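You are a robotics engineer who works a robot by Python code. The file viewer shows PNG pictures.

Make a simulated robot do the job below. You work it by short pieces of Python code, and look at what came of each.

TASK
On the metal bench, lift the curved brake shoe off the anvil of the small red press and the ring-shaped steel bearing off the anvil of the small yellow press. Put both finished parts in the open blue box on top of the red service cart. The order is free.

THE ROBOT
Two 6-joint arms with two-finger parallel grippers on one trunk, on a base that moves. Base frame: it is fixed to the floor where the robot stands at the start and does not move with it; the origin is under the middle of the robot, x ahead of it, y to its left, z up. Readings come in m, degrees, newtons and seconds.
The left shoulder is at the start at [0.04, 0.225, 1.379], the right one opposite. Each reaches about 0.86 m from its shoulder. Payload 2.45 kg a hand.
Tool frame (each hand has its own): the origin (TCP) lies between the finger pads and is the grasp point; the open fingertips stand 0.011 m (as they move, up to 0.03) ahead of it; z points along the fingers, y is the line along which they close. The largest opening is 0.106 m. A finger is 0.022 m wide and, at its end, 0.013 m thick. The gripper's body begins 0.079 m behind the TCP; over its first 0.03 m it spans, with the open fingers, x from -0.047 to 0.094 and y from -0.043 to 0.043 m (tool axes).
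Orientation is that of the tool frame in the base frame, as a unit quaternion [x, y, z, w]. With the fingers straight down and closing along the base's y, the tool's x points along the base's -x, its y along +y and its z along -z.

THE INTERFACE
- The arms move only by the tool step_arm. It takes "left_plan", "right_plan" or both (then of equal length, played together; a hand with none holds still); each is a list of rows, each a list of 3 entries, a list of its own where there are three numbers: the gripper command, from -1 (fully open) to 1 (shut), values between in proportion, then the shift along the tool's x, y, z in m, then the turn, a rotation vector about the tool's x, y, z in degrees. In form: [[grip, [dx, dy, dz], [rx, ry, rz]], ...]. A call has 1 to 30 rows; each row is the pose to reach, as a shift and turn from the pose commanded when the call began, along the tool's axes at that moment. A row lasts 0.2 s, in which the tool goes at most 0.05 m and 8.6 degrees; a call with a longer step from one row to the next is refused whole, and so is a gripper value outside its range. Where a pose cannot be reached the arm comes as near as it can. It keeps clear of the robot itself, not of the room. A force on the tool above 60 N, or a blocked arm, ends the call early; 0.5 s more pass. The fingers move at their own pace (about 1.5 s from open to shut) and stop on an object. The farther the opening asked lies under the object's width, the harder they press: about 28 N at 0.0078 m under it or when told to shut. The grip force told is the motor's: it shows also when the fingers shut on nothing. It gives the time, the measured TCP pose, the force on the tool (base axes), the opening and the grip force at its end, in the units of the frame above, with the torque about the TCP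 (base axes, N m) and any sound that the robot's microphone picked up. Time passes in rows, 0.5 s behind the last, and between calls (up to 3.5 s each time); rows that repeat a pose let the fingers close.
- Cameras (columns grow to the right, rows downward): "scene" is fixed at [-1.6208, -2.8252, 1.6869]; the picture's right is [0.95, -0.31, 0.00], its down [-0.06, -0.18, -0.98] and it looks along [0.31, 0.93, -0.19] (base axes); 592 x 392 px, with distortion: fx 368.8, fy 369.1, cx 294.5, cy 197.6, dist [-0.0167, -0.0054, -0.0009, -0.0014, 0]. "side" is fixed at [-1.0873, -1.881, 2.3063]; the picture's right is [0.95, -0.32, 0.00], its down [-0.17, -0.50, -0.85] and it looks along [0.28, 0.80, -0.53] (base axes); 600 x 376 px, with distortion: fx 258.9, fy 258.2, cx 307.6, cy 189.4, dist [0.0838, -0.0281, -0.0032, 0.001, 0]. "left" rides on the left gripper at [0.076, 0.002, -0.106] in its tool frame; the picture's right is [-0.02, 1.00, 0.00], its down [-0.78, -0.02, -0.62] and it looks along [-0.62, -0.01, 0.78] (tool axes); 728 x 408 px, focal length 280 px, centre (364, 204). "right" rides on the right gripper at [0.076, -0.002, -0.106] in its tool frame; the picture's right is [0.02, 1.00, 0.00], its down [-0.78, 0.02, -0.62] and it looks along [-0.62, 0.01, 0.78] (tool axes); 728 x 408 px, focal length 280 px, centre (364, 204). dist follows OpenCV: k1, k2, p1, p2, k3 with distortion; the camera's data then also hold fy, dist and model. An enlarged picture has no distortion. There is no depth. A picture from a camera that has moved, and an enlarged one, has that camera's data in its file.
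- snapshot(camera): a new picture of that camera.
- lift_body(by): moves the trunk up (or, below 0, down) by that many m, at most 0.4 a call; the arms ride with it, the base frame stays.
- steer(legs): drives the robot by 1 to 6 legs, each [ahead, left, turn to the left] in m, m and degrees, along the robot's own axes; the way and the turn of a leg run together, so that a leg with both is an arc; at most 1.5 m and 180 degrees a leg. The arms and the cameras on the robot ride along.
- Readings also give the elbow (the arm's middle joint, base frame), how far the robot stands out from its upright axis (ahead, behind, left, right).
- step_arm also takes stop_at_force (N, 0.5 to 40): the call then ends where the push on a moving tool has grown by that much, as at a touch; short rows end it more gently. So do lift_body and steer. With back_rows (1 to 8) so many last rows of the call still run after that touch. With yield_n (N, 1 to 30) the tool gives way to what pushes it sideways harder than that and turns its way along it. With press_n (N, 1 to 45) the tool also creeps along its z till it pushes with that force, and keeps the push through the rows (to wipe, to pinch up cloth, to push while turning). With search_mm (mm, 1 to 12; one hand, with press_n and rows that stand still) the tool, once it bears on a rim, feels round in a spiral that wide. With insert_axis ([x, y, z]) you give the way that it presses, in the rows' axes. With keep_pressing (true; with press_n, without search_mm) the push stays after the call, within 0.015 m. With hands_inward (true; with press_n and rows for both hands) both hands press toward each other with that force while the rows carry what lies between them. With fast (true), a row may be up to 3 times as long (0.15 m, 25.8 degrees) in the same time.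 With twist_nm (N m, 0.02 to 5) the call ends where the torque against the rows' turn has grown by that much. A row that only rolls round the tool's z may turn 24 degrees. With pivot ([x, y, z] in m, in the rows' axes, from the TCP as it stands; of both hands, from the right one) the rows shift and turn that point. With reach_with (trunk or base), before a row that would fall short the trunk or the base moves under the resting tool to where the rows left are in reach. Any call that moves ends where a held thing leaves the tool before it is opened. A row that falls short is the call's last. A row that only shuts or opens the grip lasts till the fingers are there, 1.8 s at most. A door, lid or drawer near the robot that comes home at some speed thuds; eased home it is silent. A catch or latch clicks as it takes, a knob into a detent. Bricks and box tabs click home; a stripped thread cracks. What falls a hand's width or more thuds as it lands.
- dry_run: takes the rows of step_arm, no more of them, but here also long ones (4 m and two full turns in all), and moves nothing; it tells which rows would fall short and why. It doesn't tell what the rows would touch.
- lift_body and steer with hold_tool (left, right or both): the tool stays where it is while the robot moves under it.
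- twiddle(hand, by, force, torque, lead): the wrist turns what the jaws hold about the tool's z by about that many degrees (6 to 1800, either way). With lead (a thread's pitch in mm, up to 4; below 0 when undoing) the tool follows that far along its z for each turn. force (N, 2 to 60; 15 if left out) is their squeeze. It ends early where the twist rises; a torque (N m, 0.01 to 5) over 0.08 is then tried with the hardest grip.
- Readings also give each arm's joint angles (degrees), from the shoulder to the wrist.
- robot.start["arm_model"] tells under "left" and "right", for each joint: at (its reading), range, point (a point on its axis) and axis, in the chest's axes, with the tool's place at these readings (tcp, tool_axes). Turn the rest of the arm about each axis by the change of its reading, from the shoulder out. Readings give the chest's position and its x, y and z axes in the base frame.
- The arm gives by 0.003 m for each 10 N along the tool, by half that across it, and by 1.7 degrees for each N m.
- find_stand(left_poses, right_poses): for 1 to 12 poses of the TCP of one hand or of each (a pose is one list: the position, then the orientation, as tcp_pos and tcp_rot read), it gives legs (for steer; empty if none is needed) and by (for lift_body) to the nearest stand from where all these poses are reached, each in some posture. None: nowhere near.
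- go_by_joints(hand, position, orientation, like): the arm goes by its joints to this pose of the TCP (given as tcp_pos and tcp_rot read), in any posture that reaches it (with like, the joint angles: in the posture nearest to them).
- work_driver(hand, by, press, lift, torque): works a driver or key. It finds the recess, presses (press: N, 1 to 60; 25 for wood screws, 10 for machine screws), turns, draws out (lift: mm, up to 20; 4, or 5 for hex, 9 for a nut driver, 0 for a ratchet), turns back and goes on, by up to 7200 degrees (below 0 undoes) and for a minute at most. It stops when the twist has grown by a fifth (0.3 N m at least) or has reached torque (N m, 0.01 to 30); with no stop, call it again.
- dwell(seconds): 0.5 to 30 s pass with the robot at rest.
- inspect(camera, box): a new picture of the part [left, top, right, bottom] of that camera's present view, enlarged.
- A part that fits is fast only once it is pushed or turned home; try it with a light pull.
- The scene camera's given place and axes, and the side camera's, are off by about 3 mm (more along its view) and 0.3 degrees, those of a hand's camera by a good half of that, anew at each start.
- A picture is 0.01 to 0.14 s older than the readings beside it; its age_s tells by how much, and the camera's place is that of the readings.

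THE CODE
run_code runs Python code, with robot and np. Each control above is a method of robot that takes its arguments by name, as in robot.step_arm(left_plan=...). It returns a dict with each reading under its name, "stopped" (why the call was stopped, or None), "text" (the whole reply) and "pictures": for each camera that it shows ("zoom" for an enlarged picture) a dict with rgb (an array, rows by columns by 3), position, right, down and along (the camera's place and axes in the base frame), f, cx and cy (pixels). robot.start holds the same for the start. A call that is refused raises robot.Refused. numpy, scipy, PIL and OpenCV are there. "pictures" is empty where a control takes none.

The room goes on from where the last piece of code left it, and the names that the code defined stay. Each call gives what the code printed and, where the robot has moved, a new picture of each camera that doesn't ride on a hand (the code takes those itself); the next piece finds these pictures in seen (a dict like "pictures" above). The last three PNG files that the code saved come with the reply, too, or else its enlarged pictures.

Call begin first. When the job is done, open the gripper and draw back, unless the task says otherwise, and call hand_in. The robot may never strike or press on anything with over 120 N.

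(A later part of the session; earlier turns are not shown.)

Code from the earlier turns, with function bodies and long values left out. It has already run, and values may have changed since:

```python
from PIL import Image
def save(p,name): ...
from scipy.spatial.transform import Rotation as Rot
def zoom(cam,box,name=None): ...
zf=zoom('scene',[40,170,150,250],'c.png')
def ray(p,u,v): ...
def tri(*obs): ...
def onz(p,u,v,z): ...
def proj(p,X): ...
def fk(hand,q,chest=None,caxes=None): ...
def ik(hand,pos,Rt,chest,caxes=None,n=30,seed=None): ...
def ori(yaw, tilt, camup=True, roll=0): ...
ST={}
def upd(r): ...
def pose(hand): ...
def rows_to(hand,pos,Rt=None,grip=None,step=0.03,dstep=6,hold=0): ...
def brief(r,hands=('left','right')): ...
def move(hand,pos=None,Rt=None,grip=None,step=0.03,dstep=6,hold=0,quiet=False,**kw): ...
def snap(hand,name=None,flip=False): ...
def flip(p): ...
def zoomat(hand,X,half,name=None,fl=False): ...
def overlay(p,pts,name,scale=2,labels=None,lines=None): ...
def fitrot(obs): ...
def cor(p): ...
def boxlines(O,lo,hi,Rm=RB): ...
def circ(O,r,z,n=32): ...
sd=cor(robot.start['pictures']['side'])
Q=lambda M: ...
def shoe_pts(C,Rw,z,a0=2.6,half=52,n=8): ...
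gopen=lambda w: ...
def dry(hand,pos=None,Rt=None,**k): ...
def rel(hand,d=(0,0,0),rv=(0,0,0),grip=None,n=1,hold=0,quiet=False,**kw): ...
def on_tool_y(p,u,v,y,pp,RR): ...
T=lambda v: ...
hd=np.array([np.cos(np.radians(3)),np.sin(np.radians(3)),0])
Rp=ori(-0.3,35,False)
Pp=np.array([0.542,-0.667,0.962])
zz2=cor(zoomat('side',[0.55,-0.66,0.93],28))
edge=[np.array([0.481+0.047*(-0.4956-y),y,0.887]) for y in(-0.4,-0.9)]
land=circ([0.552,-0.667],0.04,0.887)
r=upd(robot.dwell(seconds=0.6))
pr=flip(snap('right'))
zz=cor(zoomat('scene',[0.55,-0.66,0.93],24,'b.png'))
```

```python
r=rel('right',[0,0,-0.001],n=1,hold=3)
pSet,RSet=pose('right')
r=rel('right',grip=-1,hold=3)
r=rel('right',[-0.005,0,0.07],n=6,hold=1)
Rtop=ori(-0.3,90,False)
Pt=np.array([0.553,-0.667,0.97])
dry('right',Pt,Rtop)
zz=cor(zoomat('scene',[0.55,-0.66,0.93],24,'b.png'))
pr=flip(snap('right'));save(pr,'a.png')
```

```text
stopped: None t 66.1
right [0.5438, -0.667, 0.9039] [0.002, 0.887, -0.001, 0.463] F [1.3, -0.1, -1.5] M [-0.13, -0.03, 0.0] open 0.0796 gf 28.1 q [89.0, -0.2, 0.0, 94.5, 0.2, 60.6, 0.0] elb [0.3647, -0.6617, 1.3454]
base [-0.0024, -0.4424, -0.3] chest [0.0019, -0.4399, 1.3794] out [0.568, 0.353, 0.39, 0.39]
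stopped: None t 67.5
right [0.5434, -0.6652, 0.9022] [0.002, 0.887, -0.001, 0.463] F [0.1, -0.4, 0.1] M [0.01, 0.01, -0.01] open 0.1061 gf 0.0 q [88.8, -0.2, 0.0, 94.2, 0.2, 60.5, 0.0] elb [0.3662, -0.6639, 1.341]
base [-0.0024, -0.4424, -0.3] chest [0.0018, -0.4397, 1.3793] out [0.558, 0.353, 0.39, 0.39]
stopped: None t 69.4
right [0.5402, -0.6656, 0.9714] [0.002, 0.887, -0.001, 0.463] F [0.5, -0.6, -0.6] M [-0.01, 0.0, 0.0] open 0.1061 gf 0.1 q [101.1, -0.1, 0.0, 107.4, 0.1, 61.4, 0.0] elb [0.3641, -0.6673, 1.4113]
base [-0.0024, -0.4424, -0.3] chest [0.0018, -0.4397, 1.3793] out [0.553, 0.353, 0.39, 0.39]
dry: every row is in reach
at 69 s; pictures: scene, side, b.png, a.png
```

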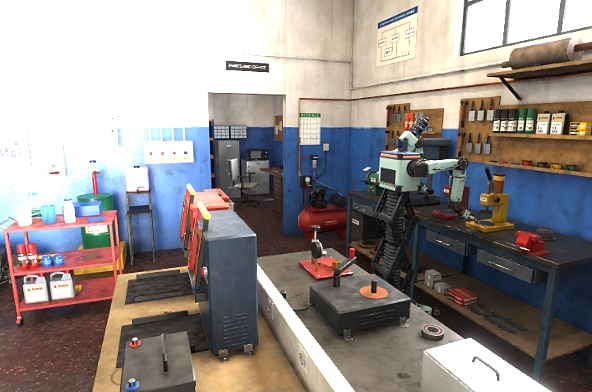

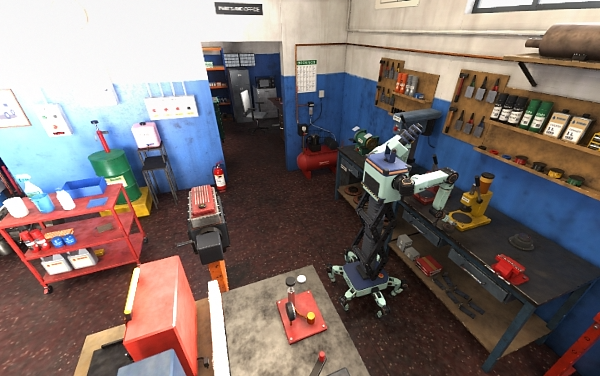

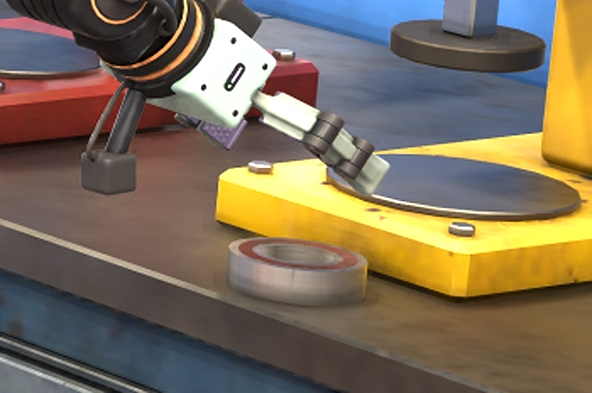

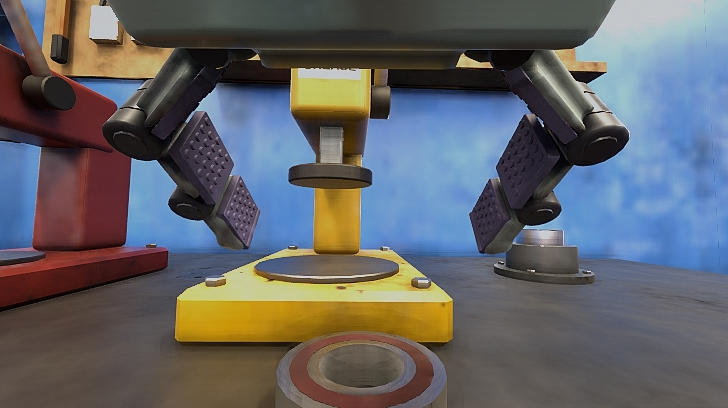

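```python
Rmid=ori(-0.3,60,False)
r=move('right',[0.545,-0.666,0.97],Rmid,dstep=4,hold=1)
print(ik('right',np.array([0.553,-0.666,0.96]),Rtop,np.array(ST['chest position']),ST['chest axes'],n=6))
assert dry('right',[0.553,-0.666,0.96],Rtop,dstep=3)
r=move('right',[0.553,-0.666,0.96],Rtop,dstep=3,hold=2)
pr=flip(snap('right'))
B2=np.array([0.553,-0.667,0])
overlay(pr,[],'a.png',2,lines=[circ(B2,0.04,0.902),circ(B2,0.02,0.902),circ(B2,0.04,0.88)])
zz=cor(zoomat('scene',[0.58,-0.66,1.1],55,'b.png'))
```

```text
stopped: None t 71.3
right [0.5415, -0.6678, 0.9698] [0.004, 0.965, 0.002, 0.261] F [-0.2, 0.1, -0.4] M [0.02, 0.02, 0.01] open 0.1061 gf 0.0 q [110.4, 0.2, 0.0, 101.7, -0.8, 21.6, 0.8] elb [0.3554, -0.6681, 1.4646]
base [-0.0024, -0.4424, -0.3] chest [0.0016, -0.4397, 1.3793] out [0.557, 0.353, 0.39, 0.39]
[array([104.3,  -0.2,   0. ,  72.8,   0.1, -31.4,   0.1])]
dry: every row is in reach
stopped: None t 73.9
right [0.554, -0.6647, 0.9595] [0.003, 1.0, -0.002, -0.001] F [0.3, 0.6, 0.2] M [0.01, 0.0, 0.0] open 0.1061 gf 0.1 q [104.1, -0.3, 0.0, 72.3, -0.3, -31.9, 0.7] elb [0.3635, -0.6656, 1.4296]
base [-0.0024, -0.4424, -0.3] chest [0.002, -0.4395, 1.3793] out [0.601, 0.353, 0.391, 0.39]
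at 74 s; pictures: scene, side, a.png, b.png
```

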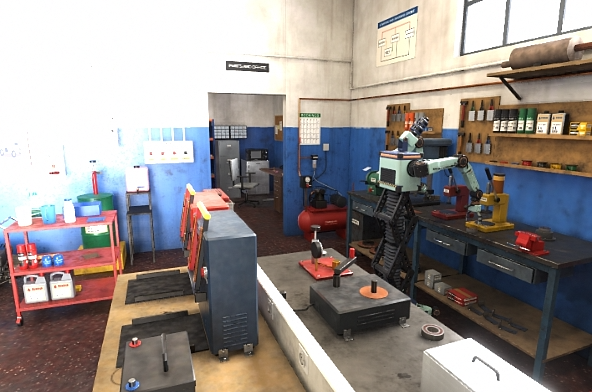

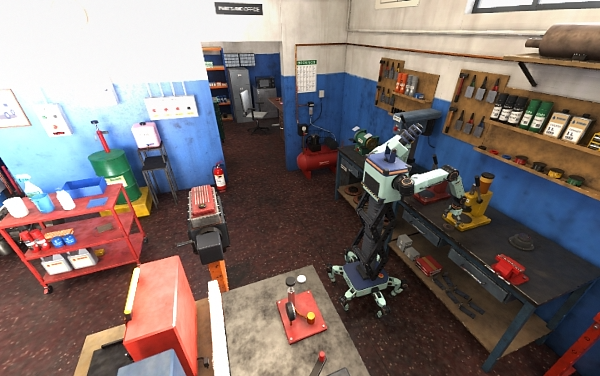

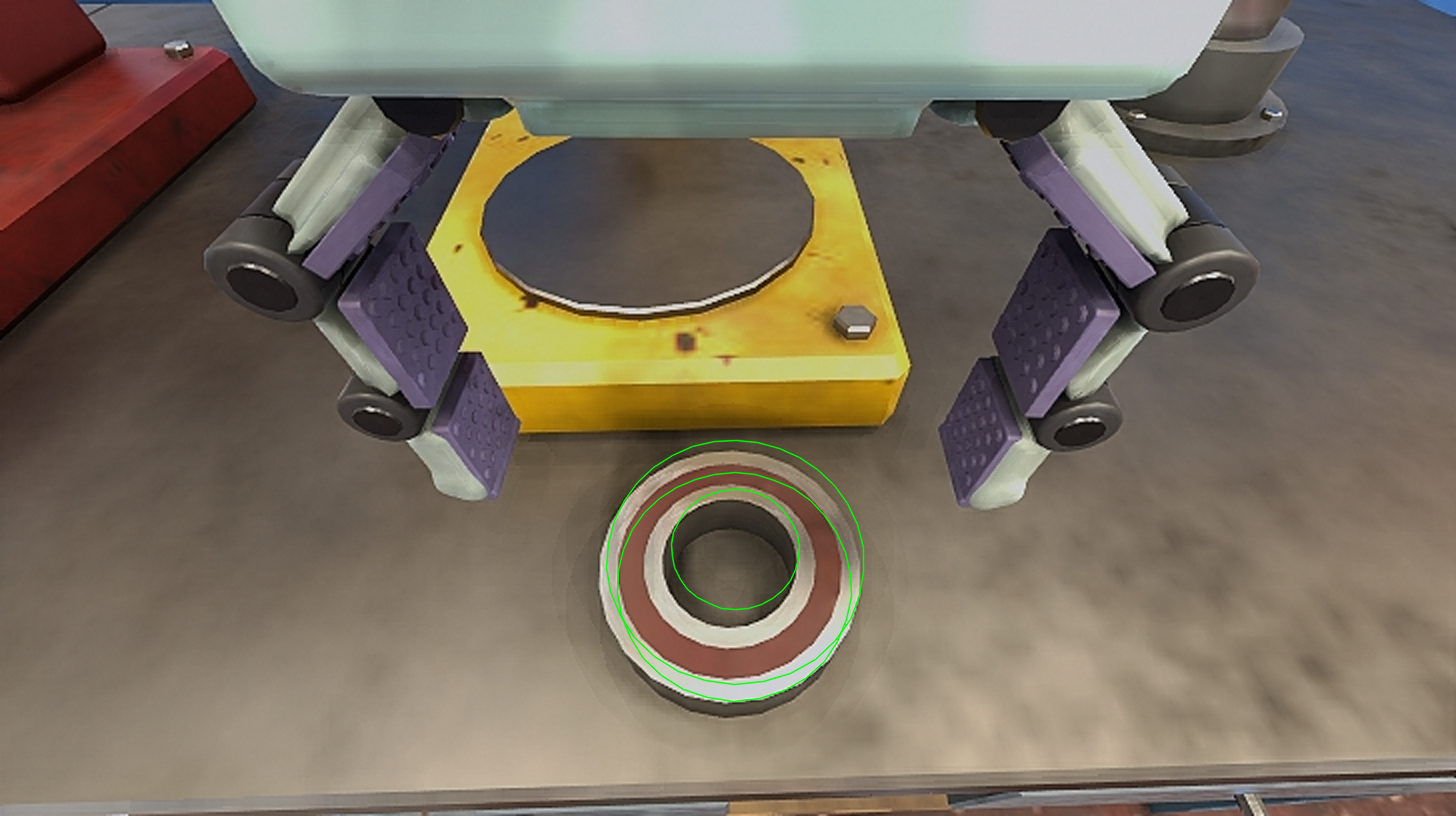

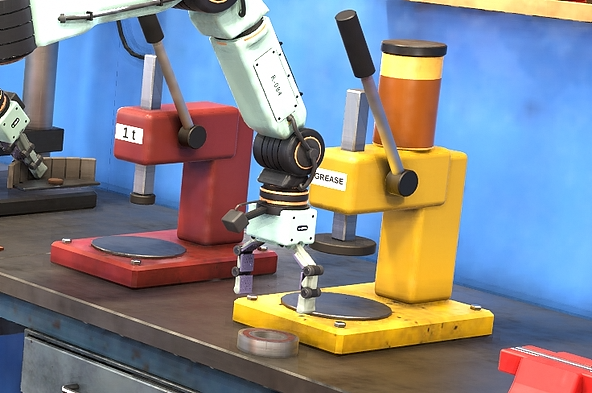

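```python
print(onz(pr,731/2,450/2,0.902),onz(pr,728/2,701/2,0.902),onz(pr,600/2,575/2,0.902),onz(pr,861/2,580/2,0.902))
r=move('right',[0.551,-0.6658,0.9035],Rtop,step=0.005,hold=2,stop_at_force=5)
assert r['stopped'] is None
r=rel('right',grip=gopen(0.086),hold=2)
pr=flip(snap('right'))
overlay(pr,[],'a.png',2)
zz=cor(zoomat('scene',[0.55,-0.66,0.93],22,'b.png'))
```

```text
[ 0.5885 -0.6656  0.902 ] [ 0.5087 -0.6655  0.902 ] [ 0.5424 -0.6264  0.902 ] [ 0.5421 -0.7052  0.902 ]
stopped: None t 76.9
right [0.5501, -0.6666, 0.9038] [0.003, 1.0, -0.002, -0.001] F [-0.1, -0.6, -0.5] M [0.0, 0.04, -0.01] open 0.1061 gf 0.0 q [95.3, -0.2, 0.0, 65.3, -0.5, -30.1, 0.7] elb [0.3669, -0.6655, 1.3769]
base [-0.0024, -0.4424, -0.3] chest [0.0018, -0.4398, 1.3793] out [0.597, 0.353, 0.39, 0.39]
stopped: None t 78.1
right [0.5503, -0.6667, 0.9037] [0.004, 1.0, 0.002, 0.001] F [-0.1, 0.0, 0.2] M [-0.03, -0.01, 0.0] open 0.086 gf 0.0 q [95.4, 0.0, 0.0, 65.4, 0.4, -29.8, -0.3] elb [0.3651, -0.6691, 1.3784]
base [-0.0024, -0.4424, -0.3] chest [0.0018, -0.4398, 1.3793] out [0.597, 0.353, 0.39, 0.39]
at 78 s; pictures: scene, side, a.png, b.png
```

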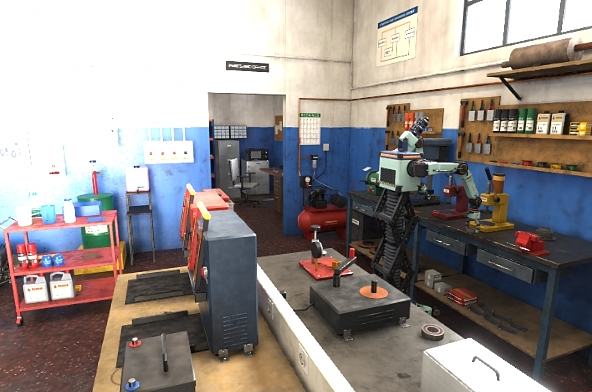

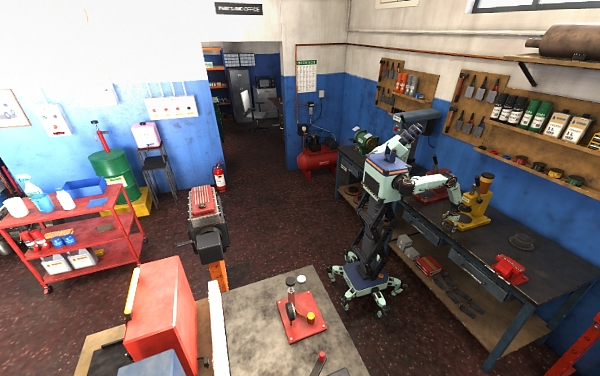

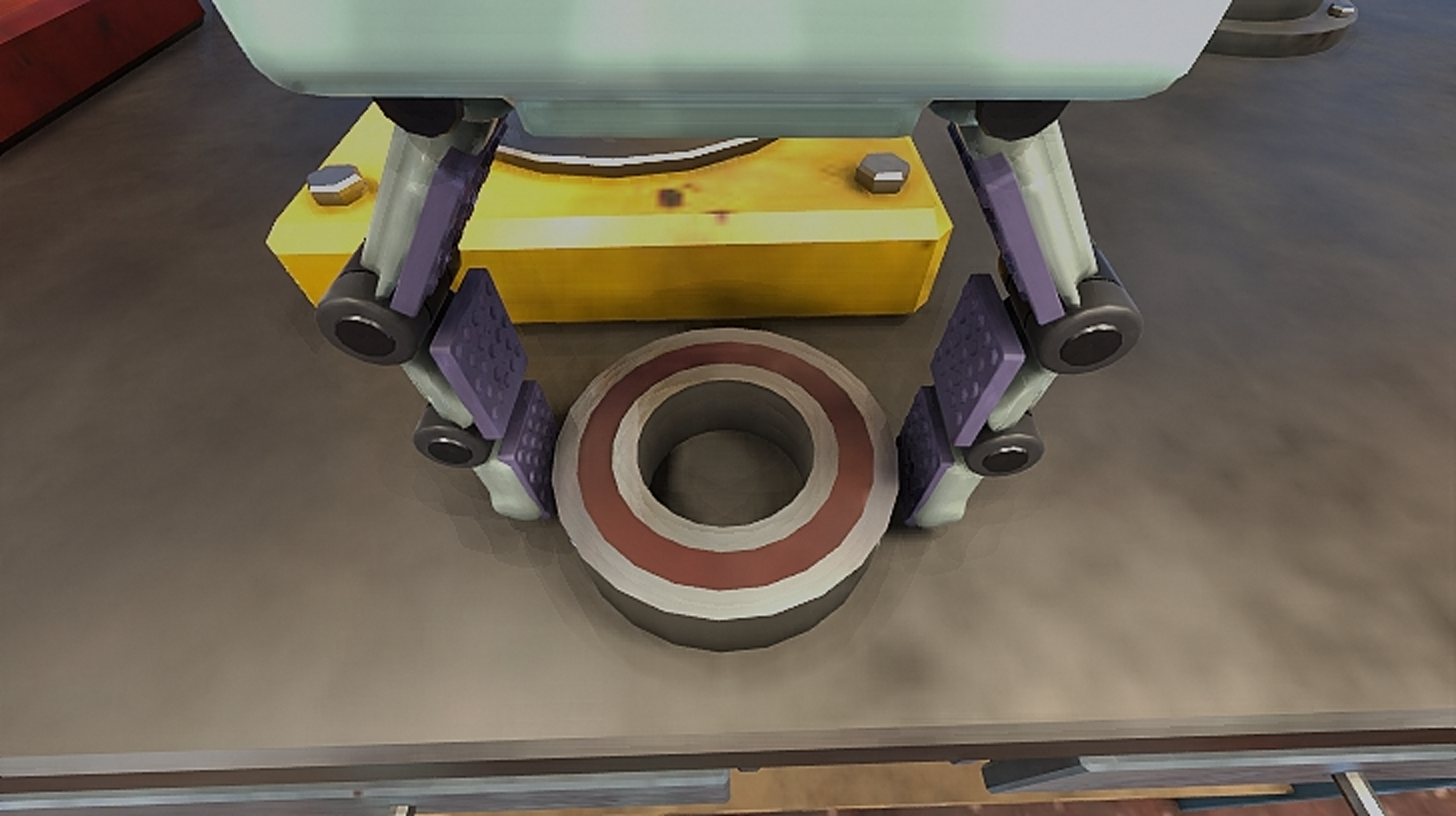

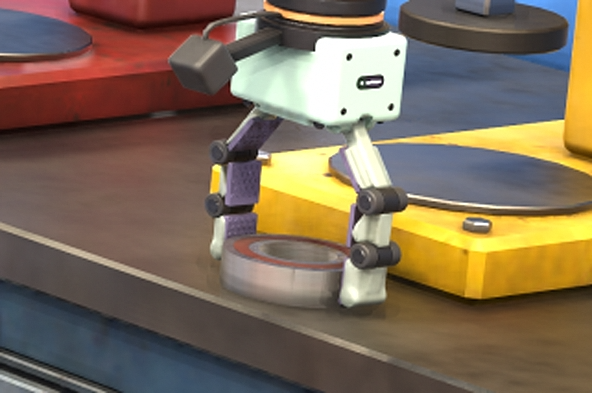

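```python
r=rel('right',grip=gopen(0.066),hold=4)
r=rel('right',[0,0,0.02],n=5,hold=4)
prH=flip(snap('right'));save(prH,'a.png')
assert 0.075<ST['right_opening']<0.083 and ST['right_contact_force'][2]<-1.5
r=rel('right',[-0.01,0,0.05],n=5)
Pc=np.array([0.45,-0.666,1.08])
assert dry('right',Pc,Rtop,step=0.015)
r=move('right',Pc,Rtop,step=0.015,hold=3)
pr=flip(snap('right'));save(pr,'b.png')
zz=cor(zoomat('side',[0.6,-0.45,1.0],60,'c.png'))
```

```text
stopped: None t 80.1
right [0.5505, -0.6666, 0.9036] [0.004, 1.0, 0.002, 0.001] F [-1.1, 2.6, 0.9] M [0.21, 0.0, 0.04] open 0.0798 gf 28.6 q [95.3, 0.0, 0.0, 65.2, 0.5, -30.0, -0.3] elb [0.3676, -0.6658, 1.379]
base [-0.0024, -0.4424, -0.3] chest [0.0016, -0.4397, 1.3793] out [0.597, 0.353, 0.39, 0.39]
stopped: None t 82.0
right [0.5517, -0.6667, 0.9237] [0.004, 1.0, 0.002, 0.0] F [-0.8, -0.5, -4.1] M [0.04, 0.01, -0.01] open 0.0798 gf 28.4 q [98.7, 0.0, 0.0, 68.6, 0.4, -30.0, -0.2] elb [0.3656, -0.6696, 1.3987]
base [-0.0024, -0.4424, -0.3] chest [0.0023, -0.44, 1.3793] out [0.598, 0.353, 0.39, 0.39]
stopped: None t 83.6
right [0.5408, -0.6657, 0.9747] [0.004, 1.0, 0.002, 0.0] F [-0.2, 0.3, -3.2] M [0.02, -0.03, 0.02] open 0.0798 gf 28.2 q [107.9, -0.1, 0.0, 78.3, 0.5, -29.6, -0.2] elb [0.358, -0.6671, 1.4517]
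base [-0.0024, -0.4424, -0.3] chest [0.0019, -0.4397, 1.3793] out [0.588, 0.353, 0.39, 0.39]
dry: every row is in reach
stopped: None t 86.4
right [0.4496, -0.6658, 1.0802] [0.003, 1.0, -0.003, 0.0] F [-0.2, 0.0, -3.4] M [0.0, 0.02, 0.03] open 0.0798 gf 27.8 q [132.5, -0.3, 0.0, 109.7, -0.1, -22.8, 0.5] elb [0.2993, -0.6609, 1.5771]
base [-0.0024, -0.4424, -0.3] chest [0.0023, -0.4399, 1.3793] out [0.518, 0.353, 0.39, 0.39]
at 86 s; pictures: scene, side, a.png, b.png, c.png
```

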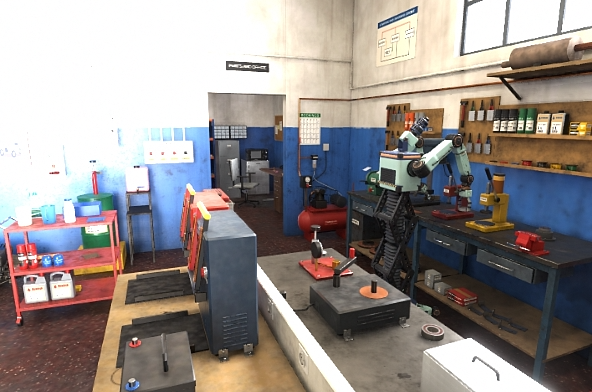

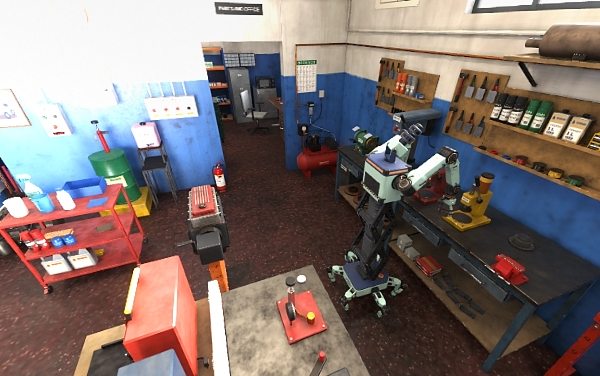

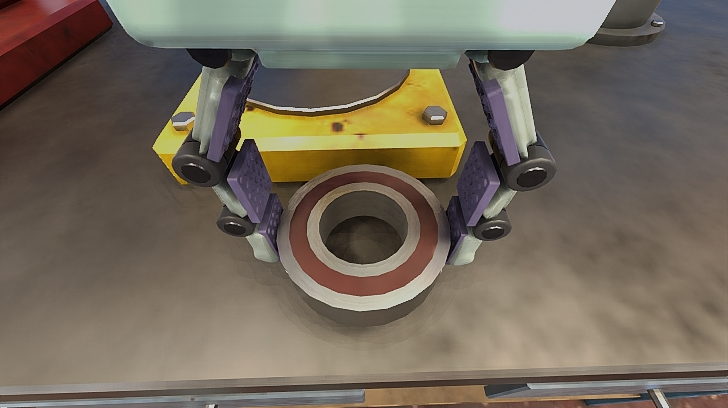

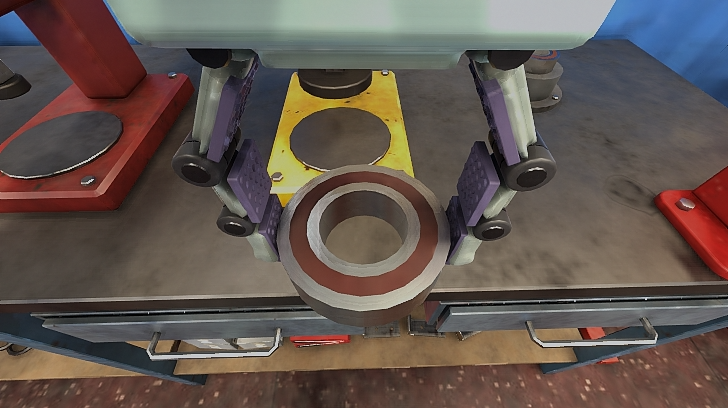

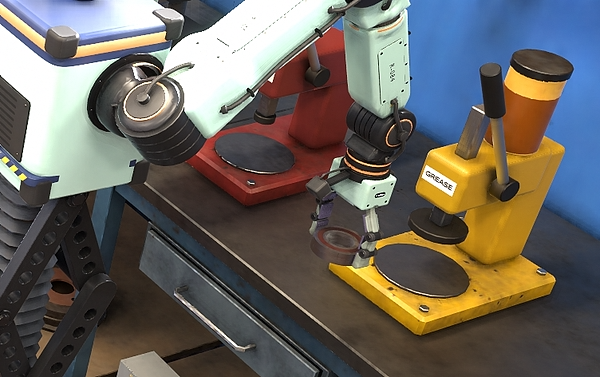

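```python
print('compressor feet',onz(sd,303,178,0),onz(sd,335,170,0))
def check():
    pl=flip(snap('left'));pr=flip(snap('right'))
    Image.fromarray(np.vstack([pl['rgb'],pr['rgb']])).save('a.png');return pl,pr
r=upd(robot.steer(legs=[[-0.18,0.35,0],[-0.27,0.85,0]]));brief(r)
pl,pr=check()
```

```text
compressor feet [0.1686 2.0306 0.    ] [0.8457 2.1283 0.    ]
stopped: None t 103.0
left [0.0442, 1.0155, 1.0761] [-0.061, 0.921, 0.028, 0.383] F [-0.1, 0.0, -3.6] M [0.08, 0.08, 0.02] open 0.0099 gf 28.1 q [125.6, 2.3, 0.0, 128.7, 7.5, 48.4, -1.7] elb [-0.1203, 1.0034, 1.54]
right [0.0045, 0.5365, 1.0817] [0.006, 1.0, -0.003, 0.0] F [0.0, 0.0, -3.5] M [0.01, -0.01, 0.01] open 0.0798 gf 27.9 q [132.5, -0.2, 0.0, 109.7, -0.2, -22.7, 0.5] elb [-0.148, 0.5368, 1.5765]
base [-0.4442, 0.7624, -0.2] chest [-0.4445, 0.7649, 1.3801] out [0.517, 0.353, 0.391, 0.391]
at 103 s; pictures: scene, side, a.png
```

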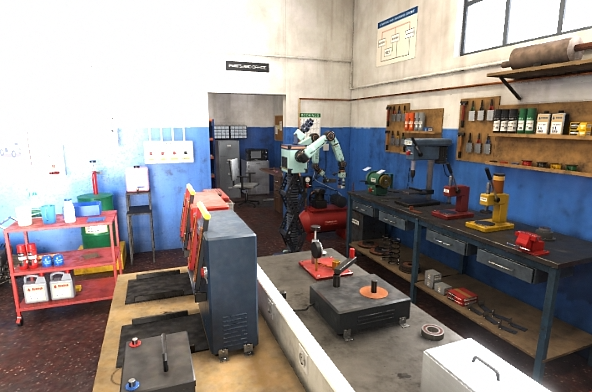

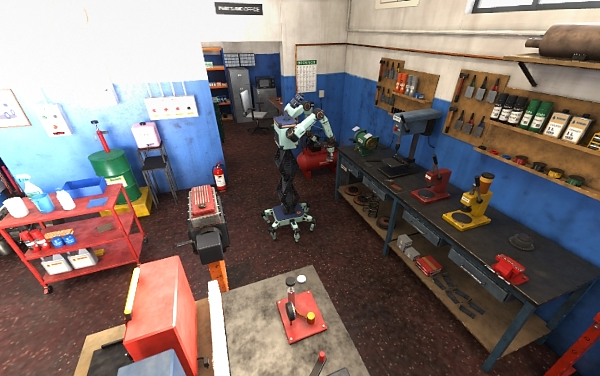

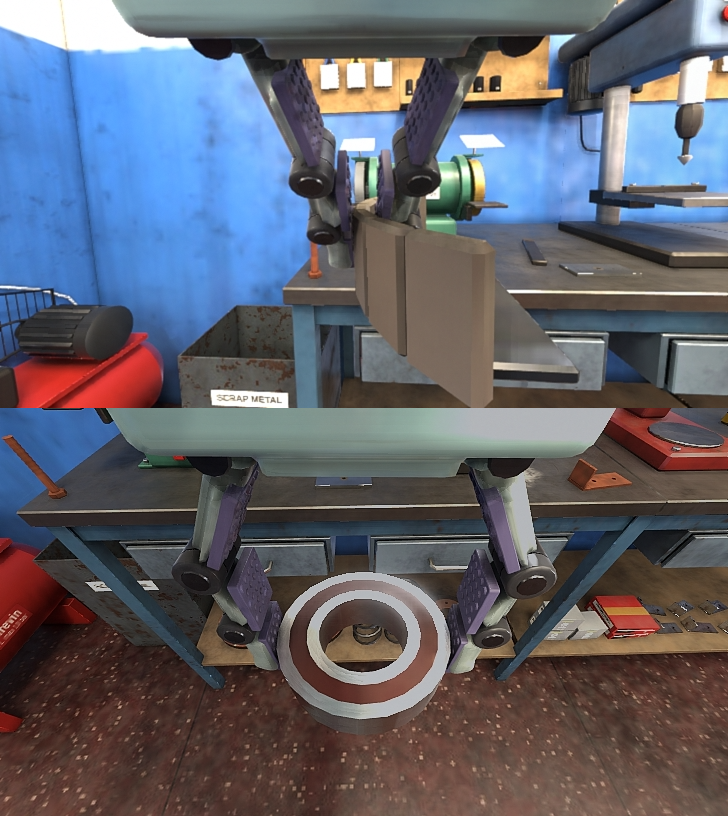

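```python
r=upd(robot.steer(legs=[[0,0.2,0],[0,0,90],[0,0,90]]));brief(r)
pl,pr=check()
```

```text
stopped: None t 126.8
left [-0.936, 0.7191, 1.0744] [0.922, 0.053, -0.383, 0.025] F [-0.4, -0.4, -3.9] M [-0.1, -0.08, 0.01] open 0.0099 gf 27.8 q [125.6, 2.3, 0.0, 128.7, 7.5, 48.4, -1.8] elb [-0.7687, 0.731, 1.5443]
right [-0.8869, 1.1975, 1.0797] [1.0, -0.014, 0.001, -0.002] F [0.1, -0.1, -3.5] M [-0.01, -0.01, -0.01] open 0.0798 gf 28.3 q [132.5, -0.3, 0.0, 109.8, -0.3, -22.7, 0.6] elb [-0.7373, 1.1944, 1.5795]
base [-0.4404, 0.9589, 178.9] chest [-0.4427, 0.9613, 1.3797] out [0.518, 0.354, 0.387, 0.39]
at 127 s; pictures: scene, side, a.png
```

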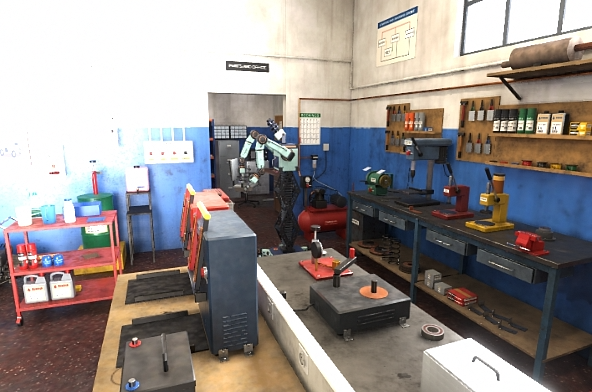

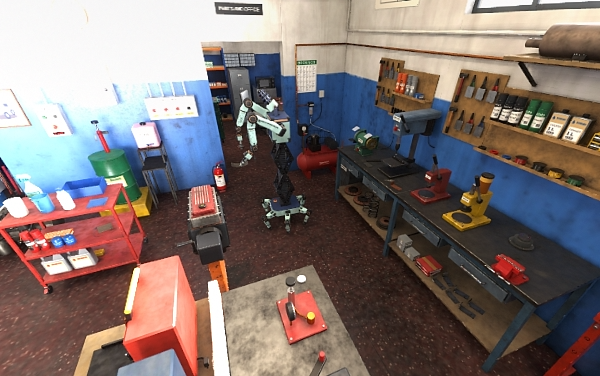

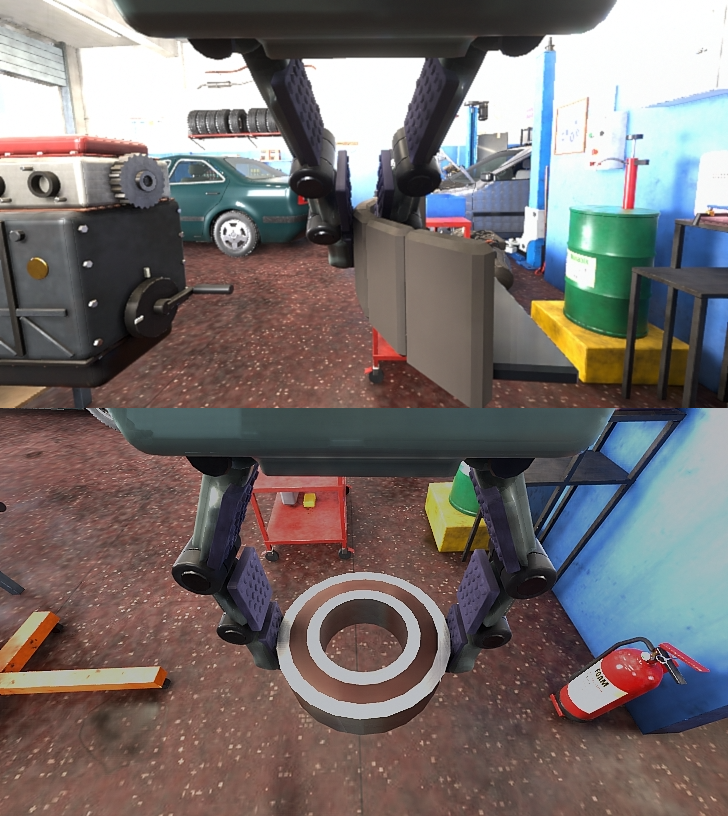

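```python
print('leg end',onz(pr,165,262,0.1),onz(pr,168,280,0.0))
print('cart wheels',onz(pr,271,153,0),onz(pr,345,152,0))
print('exting',onz(pr,560,305,0),'pallet',onz(pr,439,143,0),'stool',onz(pr,465,155,0),onz(pr,510,185,0))
for x in(-1.25,-1.35,-1.45):
    o,d=ray(pl,233,289);print('crank',o+d*(x-o[0])/d[0])
```

```text
leg end [-1.3554  0.368   0.1   ] [-1.3183  0.3427  0.    ]
cart wheels [-2.1547  0.6321  0.    ] [-2.1641  1.0972  0.    ]
exting [-1.2015  2.0358  0.    ] pallet [-2.2519  1.7087  0.    ] stool [-2.136   1.8521  0.    ] [-1.882   2.0514  0.    ]
crank [-1.25    0.4547  0.8959]
crank [-1.35    0.3918  0.8508]
crank [-1.45    0.329   0.8058]
at 127 s; pictures: none, as the robot has not moved
```

```python
def leg_to(x,y,h):
    bx,by,bh=ST['robot x, y, heading'];c=np.array(ST['chest position'])
    a=np.radians(bh);d=np.array([x-bx,y-by])
    return [float(np.cos(a)*d[0]+np.sin(a)*d[1]),float(-np.sin(a)*d[0]+np.cos(a)*d[1]),float((h-bh+180)%360-180)]
lg=leg_to(-1.62,1.0,178.9);print(lg)
r=upd(robot.steer(legs=[lg,[0,0,4.0]]));brief(r)
pl,pr=check()
```

```text
[1.180171628901319, -0.018447122713525888, 0.0]
stopped: None t 143.7
left [-2.1125, 0.7472, 1.0743] [0.921, 0.08, -0.381, 0.036] F [0.4, 0.3, -4.4] M [-0.09, -0.08, 0.0] open 0.0099 gf 28.0 q [125.7, 2.4, 0.0, 128.6, 7.4, 48.3, -1.8] elb [-1.9441, 0.7673, 1.5428]
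right [-2.0918, 1.227, 1.0798] [1.0, 0.017, 0.001, -0.002] F [-0.2, 0.6, -3.0] M [-0.06, -0.05, -0.02] open 0.0798 gf 28.7 q [132.5, -0.3, 0.0, 109.7, -0.2, -22.8, 0.5] elb [-1.9391, 1.231, 1.5813]
base [-1.6285, 1.0144, -178.1] chest [-1.6339, 1.0167, 1.3806] out [0.52, 0.351, 0.39, 0.39]
at 144 s; pictures: scene, side, a.png
```

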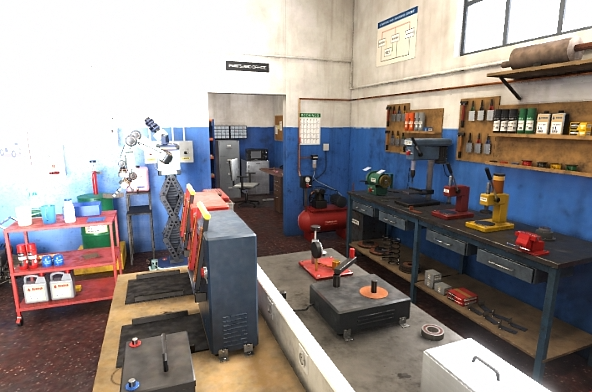

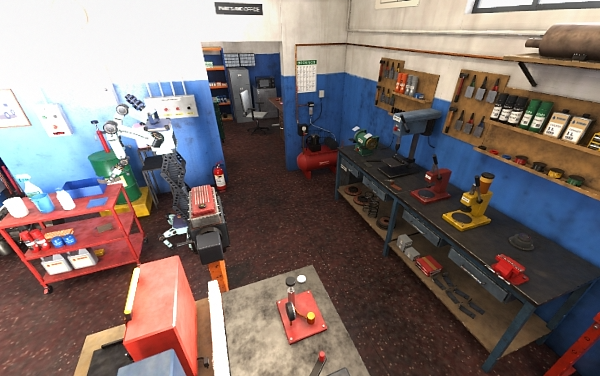

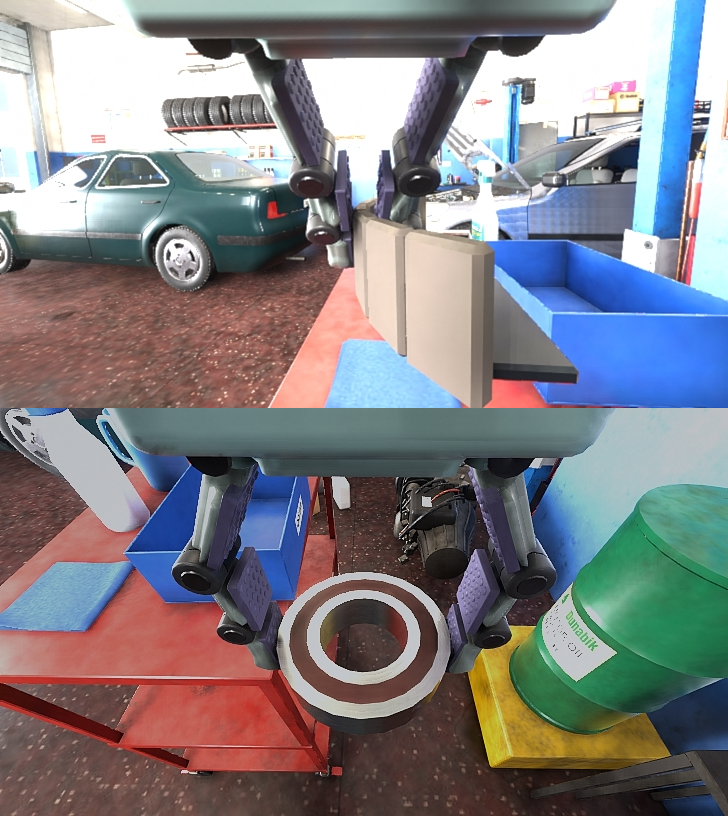

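```python
prB0=pr;plB0=pl
zB0=zoomat('right',[-2.38,1.0,0.92],150,None,True)
lg=leg_to(-1.65,0.80,-176.5);print(lg)
r=upd(robot.steer(legs=[lg]));brief(r)
pl,pr=check()
prB1=pr
save(zB0,'b.png')
zB1=zoomat('right',[-2.4,1.0,0.92],170,'c.png',True)
```

```text
[0.02859664988924772, 0.21356928996255933, 1.5999999999999943]
stopped: None t 147.8
left [-2.1199, 0.5187, 1.0754] [0.919, 0.092, -0.38, 0.041] F [0.8, 0.1, -3.4] M [-0.07, -0.08, -0.01] open 0.0099 gf 27.6 q [125.7, 2.5, 0.0, 128.7, 7.4, 48.4, -1.8] elb [-1.9535, 0.5441, 1.5434]
right [-2.1132, 0.9992, 1.0804] [1.0, 0.029, 0.0, -0.003] F [-0.3, -0.4, -2.7] M [-0.02, 0.02, 0.02] open 0.0798 gf 28.2 q [132.5, -0.3, 0.0, 109.7, -0.3, -22.7, 0.6] elb [-1.965, 1.006, 1.5785]
base [-1.6498, 0.7989, -176.4] chest [-1.6503, 0.802, 1.379] out [0.518, 0.337, 0.389, 0.389]
at 148 s; pictures: scene, side, a.png, b.png, c.png
```

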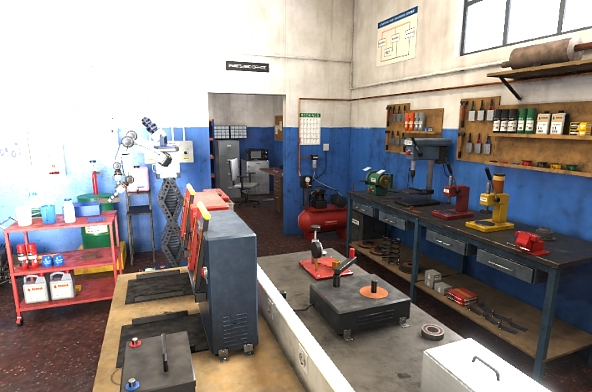

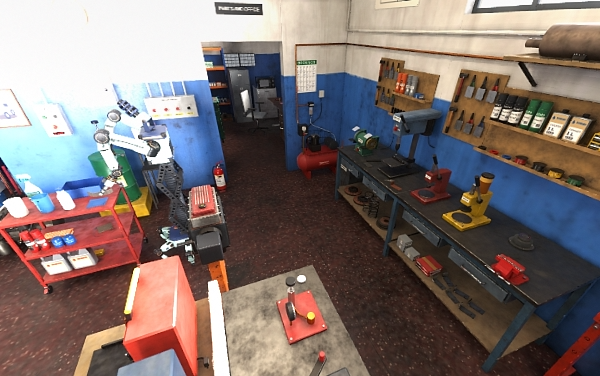

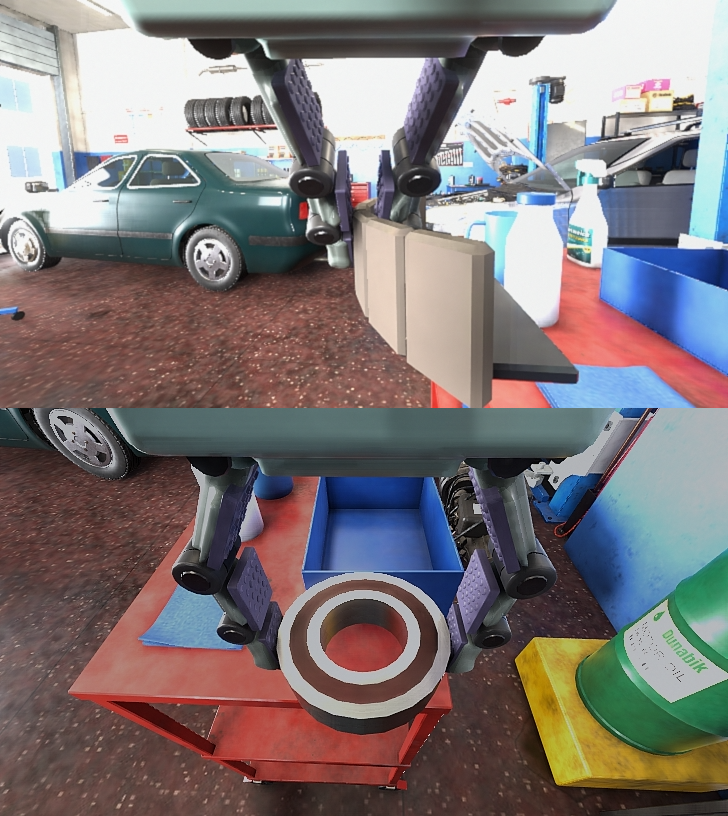

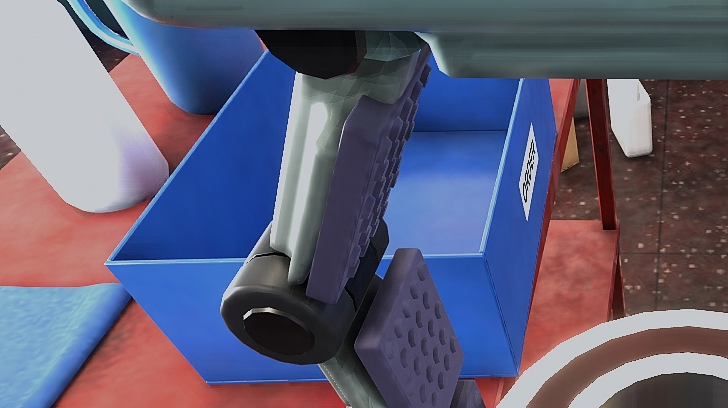

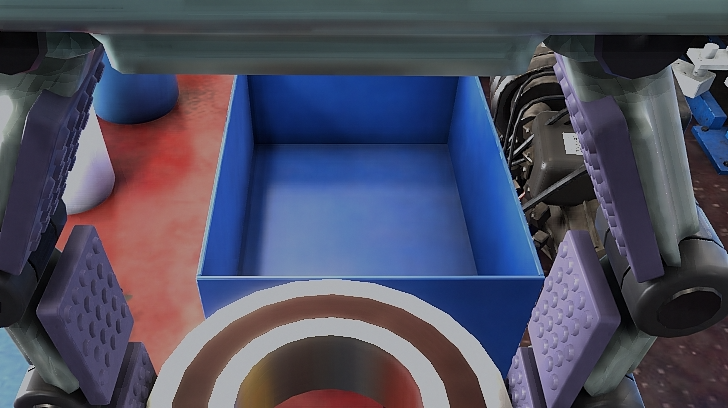

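```python
print('near-left top',tri((zB0,105,263),(zB1,197,278)))
print('near-right top',tri((zB0,485,255),(zB1,545,279)))
print('far-right floor',tri((zB0,508,131),(zB1,448,144)))
print('near-left bottom',onz(zB0,207,383,0.853),'near-right bottom',onz(zB0,520,376,0.853))
print('far floor',onz(zB1,254,144,0.857),onz(zB1,448,144,0.857))
print('left rim',onz(zB1,235,76,0.953),'right rim',onz(zB1,478,77,0.953))
print('far-left top',tri((plB0,484,241),(pl,603,248)))
print('cart corner',tri((prB1,69,284),(cor(zf),380,255)))
zw=zoomat('right',[-2.15,0.86,0.05],130,'a.png',True)
L=[[np.array([x,y,0.0]) for y in(0.55,1.2)] for x in(-2.15,-2.10,-2.05)]
overlay(zw,[],'a.png',2,lines=L)
```

```text
near-left top (array([-2.2784,  0.9106,  0.9507]), [0.0008, 0.0008])
near-right top (array([-2.298 ,  1.1082,  0.9486]), [0.0002, 0.0002])
far-right floor (array([-2.501 ,  1.0679,  0.9053]), [0.0023, 0.0023])
near-left bottom [-2.2768  0.9114  0.853 ] near-right bottom [-2.2939  1.11    0.853 ]
far floor [-2.5686  0.8879  0.857 ] [-2.5859  1.0795  0.857 ]
left rim [-2.5101  0.8909  0.953 ] right rim [-2.5264  1.0857  0.953 ]
far-left top (array([-2.6815,  0.9462,  0.9186]), [0.0018, 0.0018])
cart corner (array([-2.1464,  0.63  ,  0.8509]), [0.0021, 0.0021])
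at 148 s; pictures: a.png
```

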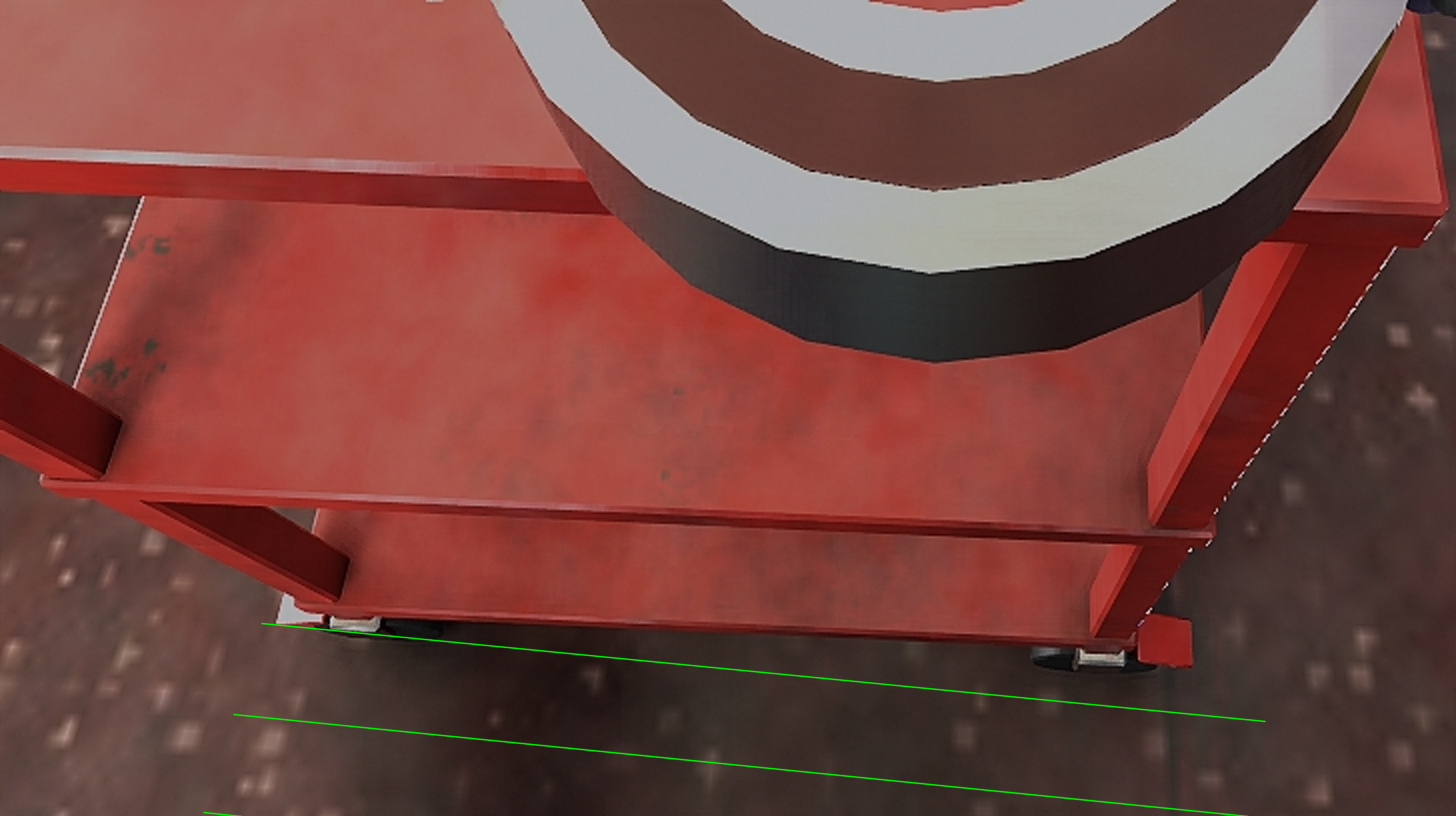

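```python
OB=np.array([-2.2882,1.0094,0]);HB=185.6
RBx=Rot.from_euler('z',HB,degrees=True).as_matrix()
bx=lambda u,v,z:OB+RBx@np.array([u,v,z])
inbox=lambda X:RBx.T@(np.array(X)-OB)
LB=boxlines(OB,[0,-0.1,0.851],[0.3,0.1,0.950],RBx)
r=upd(robot.steer(legs=[[0.10,-0.01,0]]));brief(r)
Rb=ori(HB,90,False)
Ph=bx(0.056,0.008,1.02)
assert dry('right',Ph,Rb,step=0.015) and dry('right',bx(0.056,0.008,0.875),Rb,step=0.015)
r=move('right',Ph,Rb,step=0.015,hold=2)
pr=flip(snap('right'));prB2=pr
overlay(pr,[],'a.png',2,lines=LB+[circ(bx(0.056,0.008,0),0.04,0.853)])
zz=cor(zoomat('side',bx(0.1,0,0.98),42));overlay(zz,[],'b.png',2,lines=LB)
```

```text
stopped: None t 150.5
left [-2.217, 0.5221, 1.0775] [0.918, 0.092, -0.382, 0.04] F [0.2, 0.6, -3.4] M [-0.05, -0.09, -0.01] open 0.0099 gf 27.9 q [125.7, 2.4, 0.0, 128.8, 7.4, 48.4, -1.8] elb [-2.0578, 0.5479, 1.5462]
right [-2.2092, 1.0019, 1.0829] [1.0, 0.029, -0.002, -0.003] F [-0.8, -0.3, -3.9] M [0.01, 0.03, 0.02] open 0.0798 gf 27.7 q [132.5, -0.2, 0.0, 109.7, -0.4, -22.8, 0.6] elb [-2.0644, 1.0115, 1.5758]
base [-1.7489, 0.8065, -176.5] chest [-1.7462, 0.8056, 1.3793] out [0.514, 0.342, 0.39, 0.389]
dry: every row is in reach
dry: every row is in reach
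stopped: None t 153.1
right [-2.3464, 0.9982, 1.0182] [0.999, 0.046, 0.0, 0.0] F [0.4, 0.4, -4.3] M [-0.01, 0.04, -0.02] open 0.0798 gf 27.6 q [108.9, 0.3, 0.0, 68.7, -0.2, -40.2, -2.0] elb [-2.1187, 1.0105, 1.4582]
base [-1.7491, 0.8065, -176.5] chest [-1.7502, 0.8069, 1.3798] out [0.632, 0.341, 0.39, 0.389]
at 153 s; pictures: scene, side, a.png, b.png
```

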